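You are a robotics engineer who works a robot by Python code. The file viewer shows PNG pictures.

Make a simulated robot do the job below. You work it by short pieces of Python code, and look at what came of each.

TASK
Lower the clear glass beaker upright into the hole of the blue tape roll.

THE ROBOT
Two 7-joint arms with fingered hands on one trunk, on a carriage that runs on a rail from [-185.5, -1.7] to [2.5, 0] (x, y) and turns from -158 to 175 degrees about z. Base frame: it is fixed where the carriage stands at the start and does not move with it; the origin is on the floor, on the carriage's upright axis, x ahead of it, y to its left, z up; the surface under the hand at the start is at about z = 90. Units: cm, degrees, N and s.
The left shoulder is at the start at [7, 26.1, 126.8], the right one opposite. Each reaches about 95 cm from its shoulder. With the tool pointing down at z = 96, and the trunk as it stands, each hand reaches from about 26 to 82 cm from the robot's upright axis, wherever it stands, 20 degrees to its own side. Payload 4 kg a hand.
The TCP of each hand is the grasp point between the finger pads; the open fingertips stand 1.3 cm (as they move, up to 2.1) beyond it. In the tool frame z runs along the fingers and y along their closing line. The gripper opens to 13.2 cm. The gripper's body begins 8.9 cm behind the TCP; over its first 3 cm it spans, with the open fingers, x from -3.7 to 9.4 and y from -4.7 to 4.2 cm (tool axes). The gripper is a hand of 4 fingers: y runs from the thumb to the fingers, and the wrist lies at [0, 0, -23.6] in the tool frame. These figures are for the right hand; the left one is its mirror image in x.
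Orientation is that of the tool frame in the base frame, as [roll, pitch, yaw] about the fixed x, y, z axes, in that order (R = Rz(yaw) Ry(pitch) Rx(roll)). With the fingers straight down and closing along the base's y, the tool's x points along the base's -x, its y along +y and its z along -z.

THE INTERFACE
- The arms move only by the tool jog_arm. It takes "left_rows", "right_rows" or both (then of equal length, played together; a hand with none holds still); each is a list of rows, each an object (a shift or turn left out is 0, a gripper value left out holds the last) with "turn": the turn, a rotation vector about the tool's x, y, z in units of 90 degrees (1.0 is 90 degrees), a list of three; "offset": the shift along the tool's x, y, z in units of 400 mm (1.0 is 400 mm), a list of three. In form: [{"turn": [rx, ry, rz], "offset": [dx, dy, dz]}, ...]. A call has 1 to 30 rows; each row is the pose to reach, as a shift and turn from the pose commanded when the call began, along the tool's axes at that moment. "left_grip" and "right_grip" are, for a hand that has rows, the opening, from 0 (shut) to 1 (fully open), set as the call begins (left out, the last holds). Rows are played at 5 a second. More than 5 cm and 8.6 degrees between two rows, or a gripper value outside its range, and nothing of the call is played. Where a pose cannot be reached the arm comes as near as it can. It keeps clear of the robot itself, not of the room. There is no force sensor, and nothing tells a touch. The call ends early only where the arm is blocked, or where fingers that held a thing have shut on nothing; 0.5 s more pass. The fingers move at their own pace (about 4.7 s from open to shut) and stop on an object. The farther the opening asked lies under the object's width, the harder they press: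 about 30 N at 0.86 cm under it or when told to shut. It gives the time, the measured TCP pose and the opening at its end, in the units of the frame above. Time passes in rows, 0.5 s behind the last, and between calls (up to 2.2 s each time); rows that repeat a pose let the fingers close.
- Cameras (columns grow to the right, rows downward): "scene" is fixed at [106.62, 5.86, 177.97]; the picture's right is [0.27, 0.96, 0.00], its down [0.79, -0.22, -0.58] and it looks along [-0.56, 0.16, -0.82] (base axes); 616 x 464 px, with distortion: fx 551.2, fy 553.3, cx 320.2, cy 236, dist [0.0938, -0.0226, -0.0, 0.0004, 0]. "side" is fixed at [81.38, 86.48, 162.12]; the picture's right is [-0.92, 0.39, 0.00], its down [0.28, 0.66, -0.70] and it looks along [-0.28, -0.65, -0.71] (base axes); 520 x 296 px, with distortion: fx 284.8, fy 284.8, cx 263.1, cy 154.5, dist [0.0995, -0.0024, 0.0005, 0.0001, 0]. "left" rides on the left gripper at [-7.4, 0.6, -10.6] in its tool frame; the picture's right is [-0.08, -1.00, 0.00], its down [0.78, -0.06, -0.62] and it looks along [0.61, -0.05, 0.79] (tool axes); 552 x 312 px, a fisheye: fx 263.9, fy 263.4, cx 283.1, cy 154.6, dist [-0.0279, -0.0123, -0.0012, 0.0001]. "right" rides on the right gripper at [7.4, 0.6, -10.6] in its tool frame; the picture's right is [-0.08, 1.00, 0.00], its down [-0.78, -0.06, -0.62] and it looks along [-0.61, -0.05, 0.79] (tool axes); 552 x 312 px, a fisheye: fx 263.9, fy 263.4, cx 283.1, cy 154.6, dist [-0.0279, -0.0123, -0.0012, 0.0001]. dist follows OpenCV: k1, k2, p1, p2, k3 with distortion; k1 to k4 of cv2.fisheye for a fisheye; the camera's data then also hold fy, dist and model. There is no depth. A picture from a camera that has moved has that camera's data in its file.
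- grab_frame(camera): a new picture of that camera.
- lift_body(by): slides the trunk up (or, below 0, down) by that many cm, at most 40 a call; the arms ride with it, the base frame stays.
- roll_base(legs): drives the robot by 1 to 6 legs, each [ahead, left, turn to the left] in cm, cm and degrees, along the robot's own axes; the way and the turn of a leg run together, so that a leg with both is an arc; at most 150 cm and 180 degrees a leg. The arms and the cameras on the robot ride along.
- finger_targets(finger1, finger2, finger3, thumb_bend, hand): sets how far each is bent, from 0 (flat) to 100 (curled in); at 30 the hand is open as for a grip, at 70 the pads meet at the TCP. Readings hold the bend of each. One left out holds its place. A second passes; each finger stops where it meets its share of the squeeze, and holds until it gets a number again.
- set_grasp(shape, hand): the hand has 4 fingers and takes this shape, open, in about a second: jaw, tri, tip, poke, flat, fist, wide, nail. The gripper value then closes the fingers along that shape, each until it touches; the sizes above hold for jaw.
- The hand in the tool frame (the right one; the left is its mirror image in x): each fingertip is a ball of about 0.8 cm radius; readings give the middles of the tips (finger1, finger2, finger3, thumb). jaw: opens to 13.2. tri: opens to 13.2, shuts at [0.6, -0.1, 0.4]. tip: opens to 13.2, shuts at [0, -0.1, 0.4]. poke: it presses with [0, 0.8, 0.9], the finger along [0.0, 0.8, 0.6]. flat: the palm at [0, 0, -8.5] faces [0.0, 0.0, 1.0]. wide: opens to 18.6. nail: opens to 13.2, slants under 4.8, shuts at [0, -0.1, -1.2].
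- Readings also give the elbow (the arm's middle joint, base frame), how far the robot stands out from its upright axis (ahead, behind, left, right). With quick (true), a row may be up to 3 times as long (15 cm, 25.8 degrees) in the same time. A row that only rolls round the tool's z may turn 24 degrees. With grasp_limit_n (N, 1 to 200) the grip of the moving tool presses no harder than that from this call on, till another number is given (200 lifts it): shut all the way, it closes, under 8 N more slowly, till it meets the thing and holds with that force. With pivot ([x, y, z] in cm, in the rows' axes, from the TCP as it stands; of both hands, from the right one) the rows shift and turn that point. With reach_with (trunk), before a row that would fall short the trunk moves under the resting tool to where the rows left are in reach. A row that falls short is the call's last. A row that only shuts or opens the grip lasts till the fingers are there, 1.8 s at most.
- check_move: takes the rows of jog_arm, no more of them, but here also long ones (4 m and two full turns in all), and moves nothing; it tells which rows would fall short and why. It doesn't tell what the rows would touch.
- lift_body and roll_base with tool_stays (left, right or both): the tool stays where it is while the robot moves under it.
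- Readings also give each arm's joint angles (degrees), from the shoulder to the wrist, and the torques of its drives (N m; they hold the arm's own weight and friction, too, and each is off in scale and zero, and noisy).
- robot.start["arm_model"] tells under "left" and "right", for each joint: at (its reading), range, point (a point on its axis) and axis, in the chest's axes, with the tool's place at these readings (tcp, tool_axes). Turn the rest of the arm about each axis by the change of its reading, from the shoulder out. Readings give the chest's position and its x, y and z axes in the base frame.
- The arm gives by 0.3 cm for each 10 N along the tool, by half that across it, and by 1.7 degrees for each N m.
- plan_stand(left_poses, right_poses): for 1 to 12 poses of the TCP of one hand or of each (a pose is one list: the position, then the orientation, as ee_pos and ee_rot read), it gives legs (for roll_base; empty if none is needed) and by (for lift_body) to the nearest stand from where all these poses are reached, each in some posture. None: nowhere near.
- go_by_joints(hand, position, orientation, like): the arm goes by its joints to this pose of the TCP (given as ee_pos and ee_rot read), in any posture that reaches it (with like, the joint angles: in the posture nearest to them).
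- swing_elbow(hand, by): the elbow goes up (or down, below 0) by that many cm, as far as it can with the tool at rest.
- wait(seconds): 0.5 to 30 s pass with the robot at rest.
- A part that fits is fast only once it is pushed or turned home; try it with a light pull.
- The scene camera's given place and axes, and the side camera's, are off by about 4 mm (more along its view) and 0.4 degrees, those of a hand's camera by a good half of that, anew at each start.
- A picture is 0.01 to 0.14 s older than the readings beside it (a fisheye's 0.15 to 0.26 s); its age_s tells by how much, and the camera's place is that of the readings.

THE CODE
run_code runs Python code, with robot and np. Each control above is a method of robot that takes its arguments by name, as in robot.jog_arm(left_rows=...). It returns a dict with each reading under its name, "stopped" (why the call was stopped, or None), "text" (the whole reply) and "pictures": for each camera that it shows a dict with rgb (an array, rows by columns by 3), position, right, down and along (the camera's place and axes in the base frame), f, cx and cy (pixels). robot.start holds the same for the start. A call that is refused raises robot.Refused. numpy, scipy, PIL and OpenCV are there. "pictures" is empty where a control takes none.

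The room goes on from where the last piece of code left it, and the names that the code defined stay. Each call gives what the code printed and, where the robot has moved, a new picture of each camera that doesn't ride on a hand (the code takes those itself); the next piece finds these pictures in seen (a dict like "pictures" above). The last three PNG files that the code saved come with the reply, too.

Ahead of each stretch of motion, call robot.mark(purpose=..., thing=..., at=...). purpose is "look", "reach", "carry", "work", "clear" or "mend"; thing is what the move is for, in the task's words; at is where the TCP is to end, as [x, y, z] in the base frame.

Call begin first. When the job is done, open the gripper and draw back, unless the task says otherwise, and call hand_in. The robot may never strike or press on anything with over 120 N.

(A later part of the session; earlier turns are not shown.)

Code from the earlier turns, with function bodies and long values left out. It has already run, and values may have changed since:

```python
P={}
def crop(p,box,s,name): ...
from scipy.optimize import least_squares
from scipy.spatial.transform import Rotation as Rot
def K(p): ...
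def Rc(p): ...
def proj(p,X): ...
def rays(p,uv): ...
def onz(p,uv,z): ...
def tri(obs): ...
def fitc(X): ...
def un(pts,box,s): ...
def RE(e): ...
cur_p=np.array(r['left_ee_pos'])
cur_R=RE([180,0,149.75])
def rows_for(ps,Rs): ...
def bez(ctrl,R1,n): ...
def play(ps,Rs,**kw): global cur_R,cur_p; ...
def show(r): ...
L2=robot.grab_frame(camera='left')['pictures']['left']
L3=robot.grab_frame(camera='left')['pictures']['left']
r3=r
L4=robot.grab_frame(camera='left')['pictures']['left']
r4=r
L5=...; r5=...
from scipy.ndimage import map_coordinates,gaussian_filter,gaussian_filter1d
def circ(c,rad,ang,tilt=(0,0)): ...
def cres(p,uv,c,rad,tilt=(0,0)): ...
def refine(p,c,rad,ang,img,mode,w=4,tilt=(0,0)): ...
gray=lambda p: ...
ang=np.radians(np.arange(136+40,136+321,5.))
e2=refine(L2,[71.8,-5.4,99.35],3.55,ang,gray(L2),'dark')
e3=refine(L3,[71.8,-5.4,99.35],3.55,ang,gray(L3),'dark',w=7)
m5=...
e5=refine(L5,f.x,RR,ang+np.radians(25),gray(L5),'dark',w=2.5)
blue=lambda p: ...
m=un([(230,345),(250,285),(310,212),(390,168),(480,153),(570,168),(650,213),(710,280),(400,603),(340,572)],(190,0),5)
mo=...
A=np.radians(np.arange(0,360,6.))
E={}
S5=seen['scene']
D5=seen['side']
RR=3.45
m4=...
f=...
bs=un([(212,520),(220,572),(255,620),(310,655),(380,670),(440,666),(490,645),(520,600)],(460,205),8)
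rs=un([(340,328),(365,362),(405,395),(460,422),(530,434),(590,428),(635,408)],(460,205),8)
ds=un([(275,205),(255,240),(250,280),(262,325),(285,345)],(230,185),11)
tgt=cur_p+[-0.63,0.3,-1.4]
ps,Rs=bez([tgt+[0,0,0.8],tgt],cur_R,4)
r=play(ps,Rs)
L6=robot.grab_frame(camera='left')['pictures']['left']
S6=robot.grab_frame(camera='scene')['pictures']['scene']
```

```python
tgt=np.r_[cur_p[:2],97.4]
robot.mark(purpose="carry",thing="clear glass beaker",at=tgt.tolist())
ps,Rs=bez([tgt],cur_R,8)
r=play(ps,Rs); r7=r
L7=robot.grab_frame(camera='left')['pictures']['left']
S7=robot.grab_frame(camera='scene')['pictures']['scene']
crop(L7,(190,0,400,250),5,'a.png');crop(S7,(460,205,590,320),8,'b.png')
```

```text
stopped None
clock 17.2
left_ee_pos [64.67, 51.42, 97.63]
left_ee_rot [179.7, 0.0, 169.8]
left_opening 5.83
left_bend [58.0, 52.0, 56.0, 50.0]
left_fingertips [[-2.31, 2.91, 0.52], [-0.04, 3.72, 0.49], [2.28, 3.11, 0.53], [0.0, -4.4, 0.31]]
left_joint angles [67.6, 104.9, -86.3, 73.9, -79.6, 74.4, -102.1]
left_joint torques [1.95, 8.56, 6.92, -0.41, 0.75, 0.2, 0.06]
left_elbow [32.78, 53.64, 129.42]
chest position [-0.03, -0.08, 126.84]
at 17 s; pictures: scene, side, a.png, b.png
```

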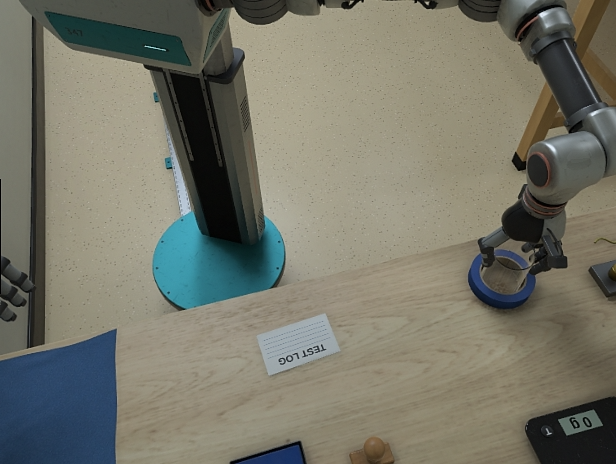

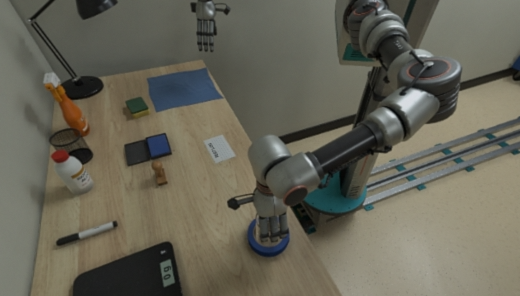

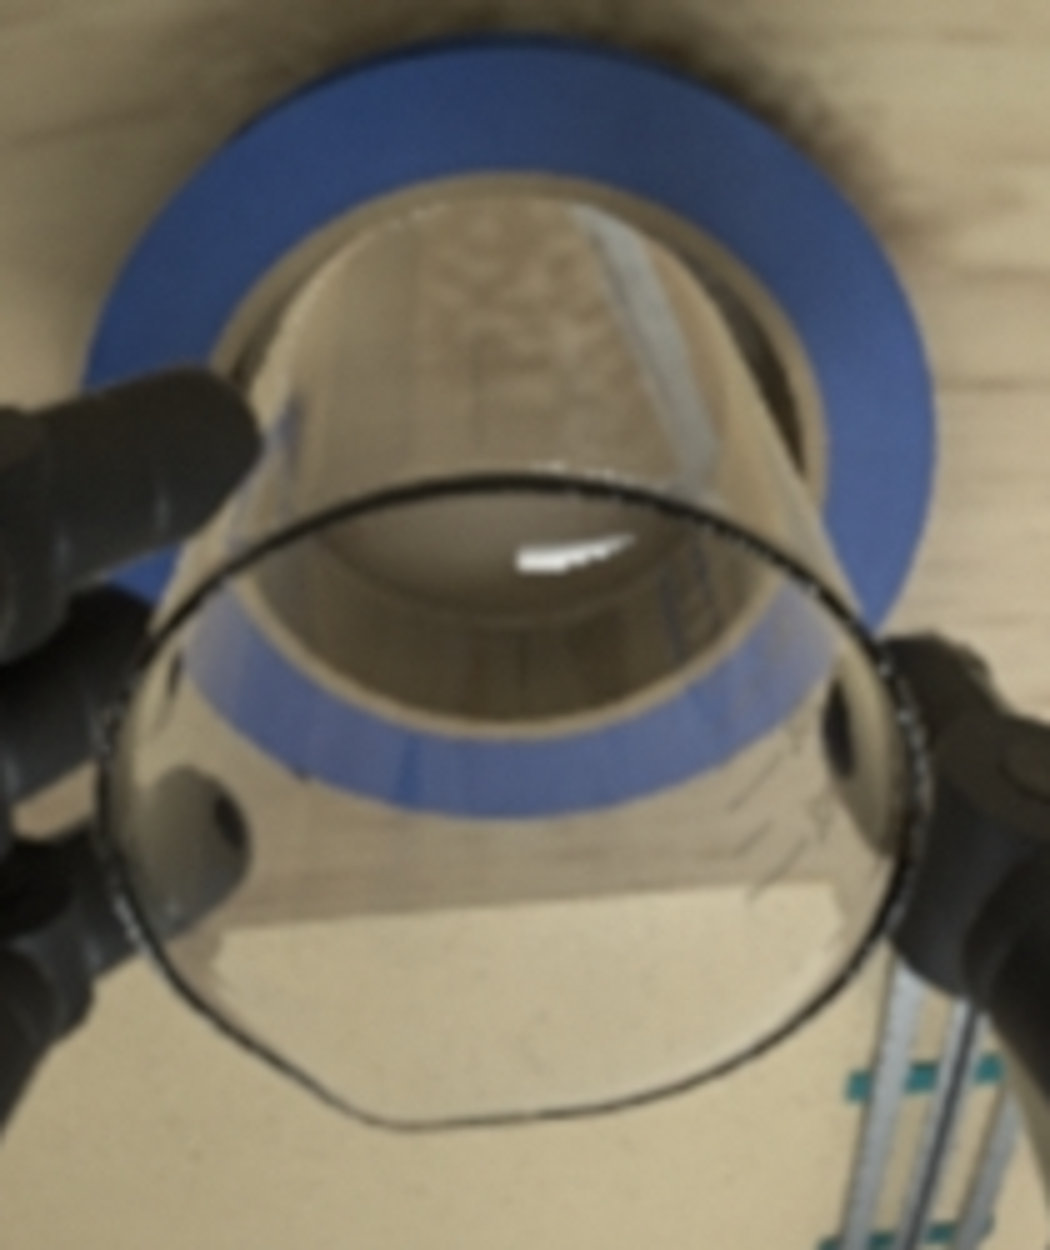

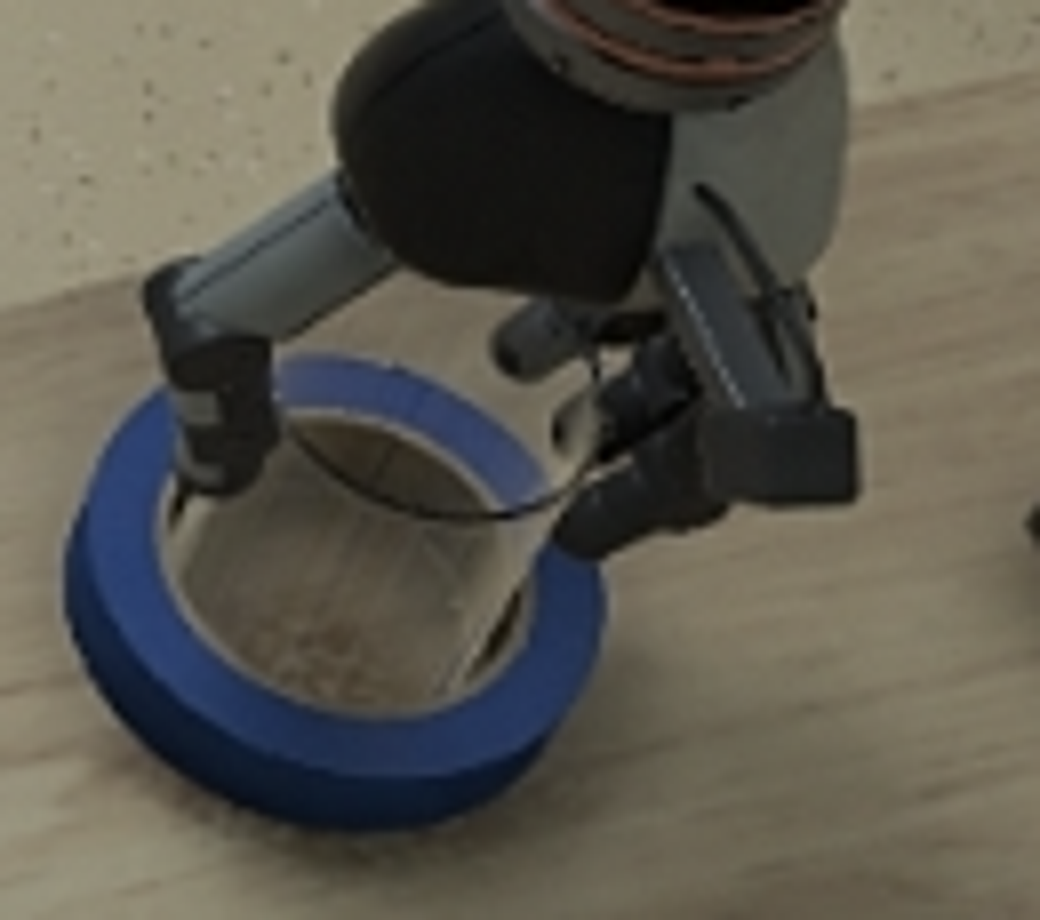

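```python
end=[57.5,46.5,113.0]
robot.mark(purpose="clear",thing="clear glass beaker",at=end)
r=play([cur_p],[cur_R],left_grip=0.78)
if r['left_opening']>9 and not r['stopped']:
    ps,Rs=bez([cur_p+[0,0,9],cur_p+[0,0,14],end],cur_R,11)
    r=play(ps,Rs)
S8=robot.grab_frame(camera='scene')['pictures']['scene']
D8=robot.grab_frame(camera='side')['pictures']['side']
crop(S8,(460,205,590,320),8,'a.png');crop(D8,(230,185,305,270),11,'b.png')
```

```text
stopped None
clock 18.9
left_ee_pos [64.66, 51.57, 97.41]
left_ee_rot [179.8, -0.1, 169.8]
left_opening 10.32
left_bend [39.0, 39.0, 39.0, 39.0]
left_fingertips [[-2.26, 5.93, 0.58], [-0.05, 5.82, 0.54], [2.29, 5.89, 0.63], [0.0, -6.1, 0.33]]
left_joint angles [67.6, 104.8, -86.5, 73.8, -79.4, 74.3, -102.2]
left_joint torques [3.4, 9.48, 8.19, -0.72, 1.01, 0.07, 0.05]
left_elbow [32.7, 53.83, 129.48]
chest position [0.01, -0.03, 126.84]
stopped None
clock 21.3
left_ee_pos [57.66, 46.53, 112.96]
left_ee_rot [179.7, 0.0, 169.8]
left_opening 10.37
left_bend [39.0, 39.0, 39.0, 39.0]
left_fingertips [[-2.24, 5.94, 0.6], [-0.05, 5.82, 0.54], [2.29, 5.89, 0.63], [0.0, -6.1, 0.33]]
left_joint angles [72.9, 115.7, -66.6, 93.4, -82.5, 97.4, -90.1]
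left_joint torques [0.78, 5.96, 8.45, -0.37, 1.11, 0.16, -0.03]
left_elbow [26.15, 55.31, 131.9]
chest position [-0.01, -0.04, 126.79]
at 21 s; pictures: scene, side, a.png, b.png
```

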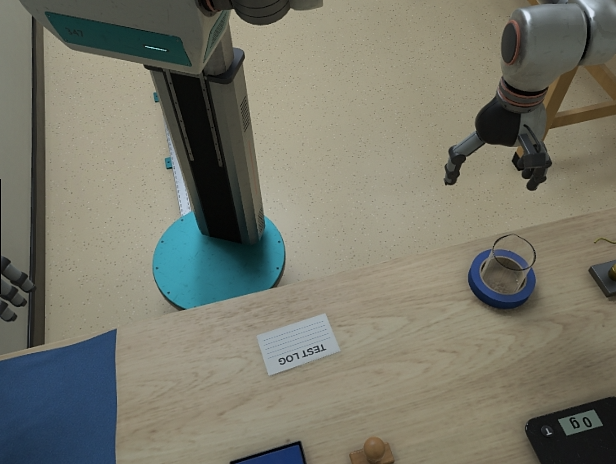

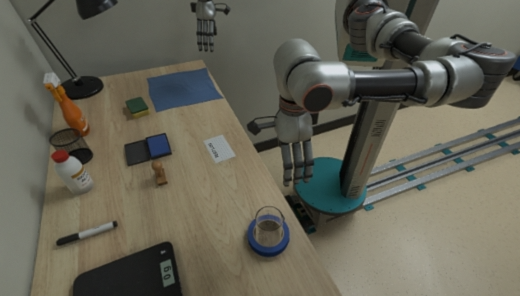

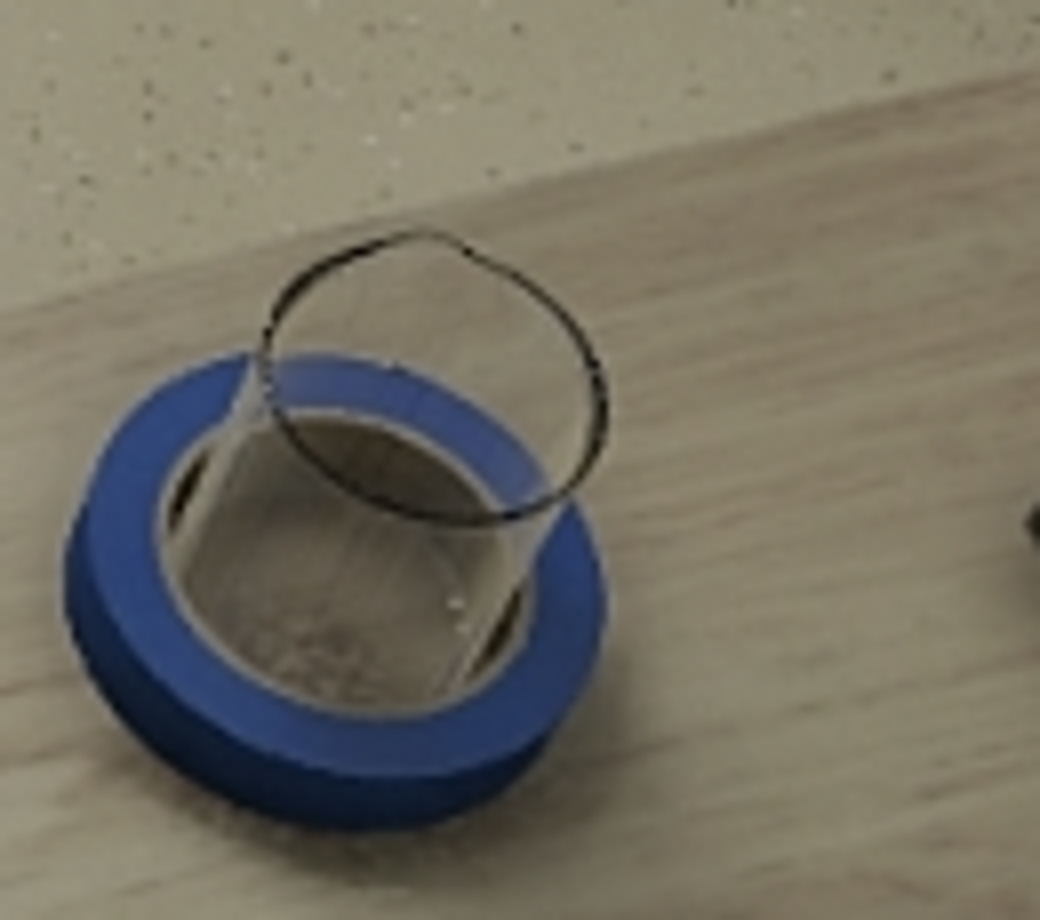

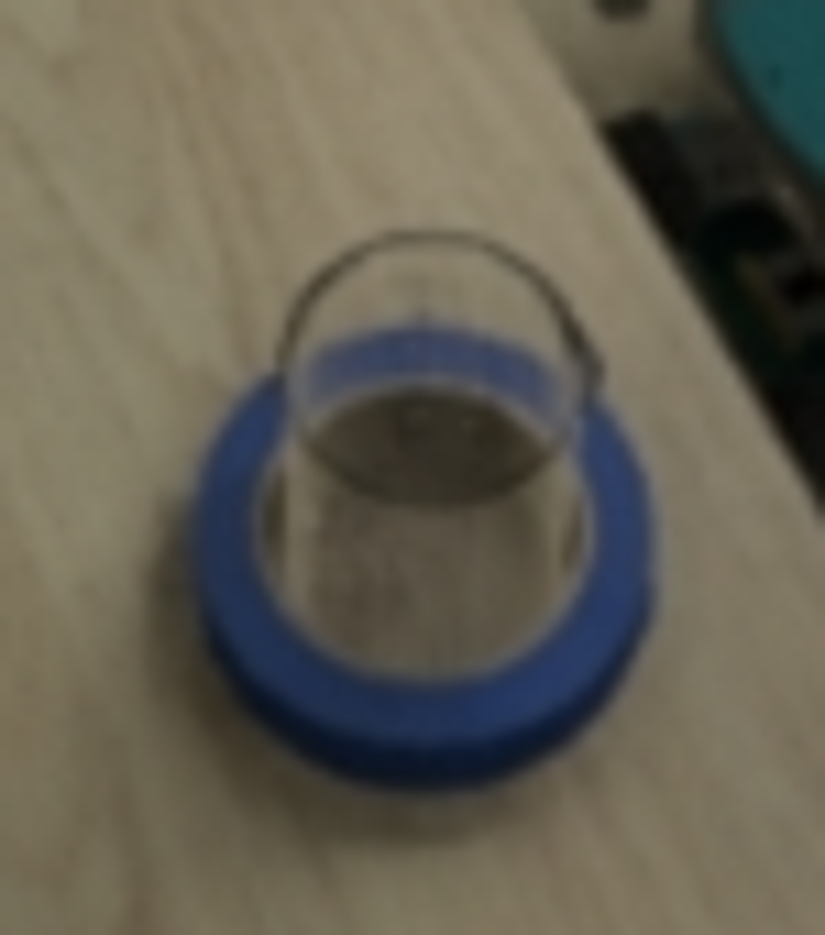

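Request:
hand_in()

```text
Handed in.
```

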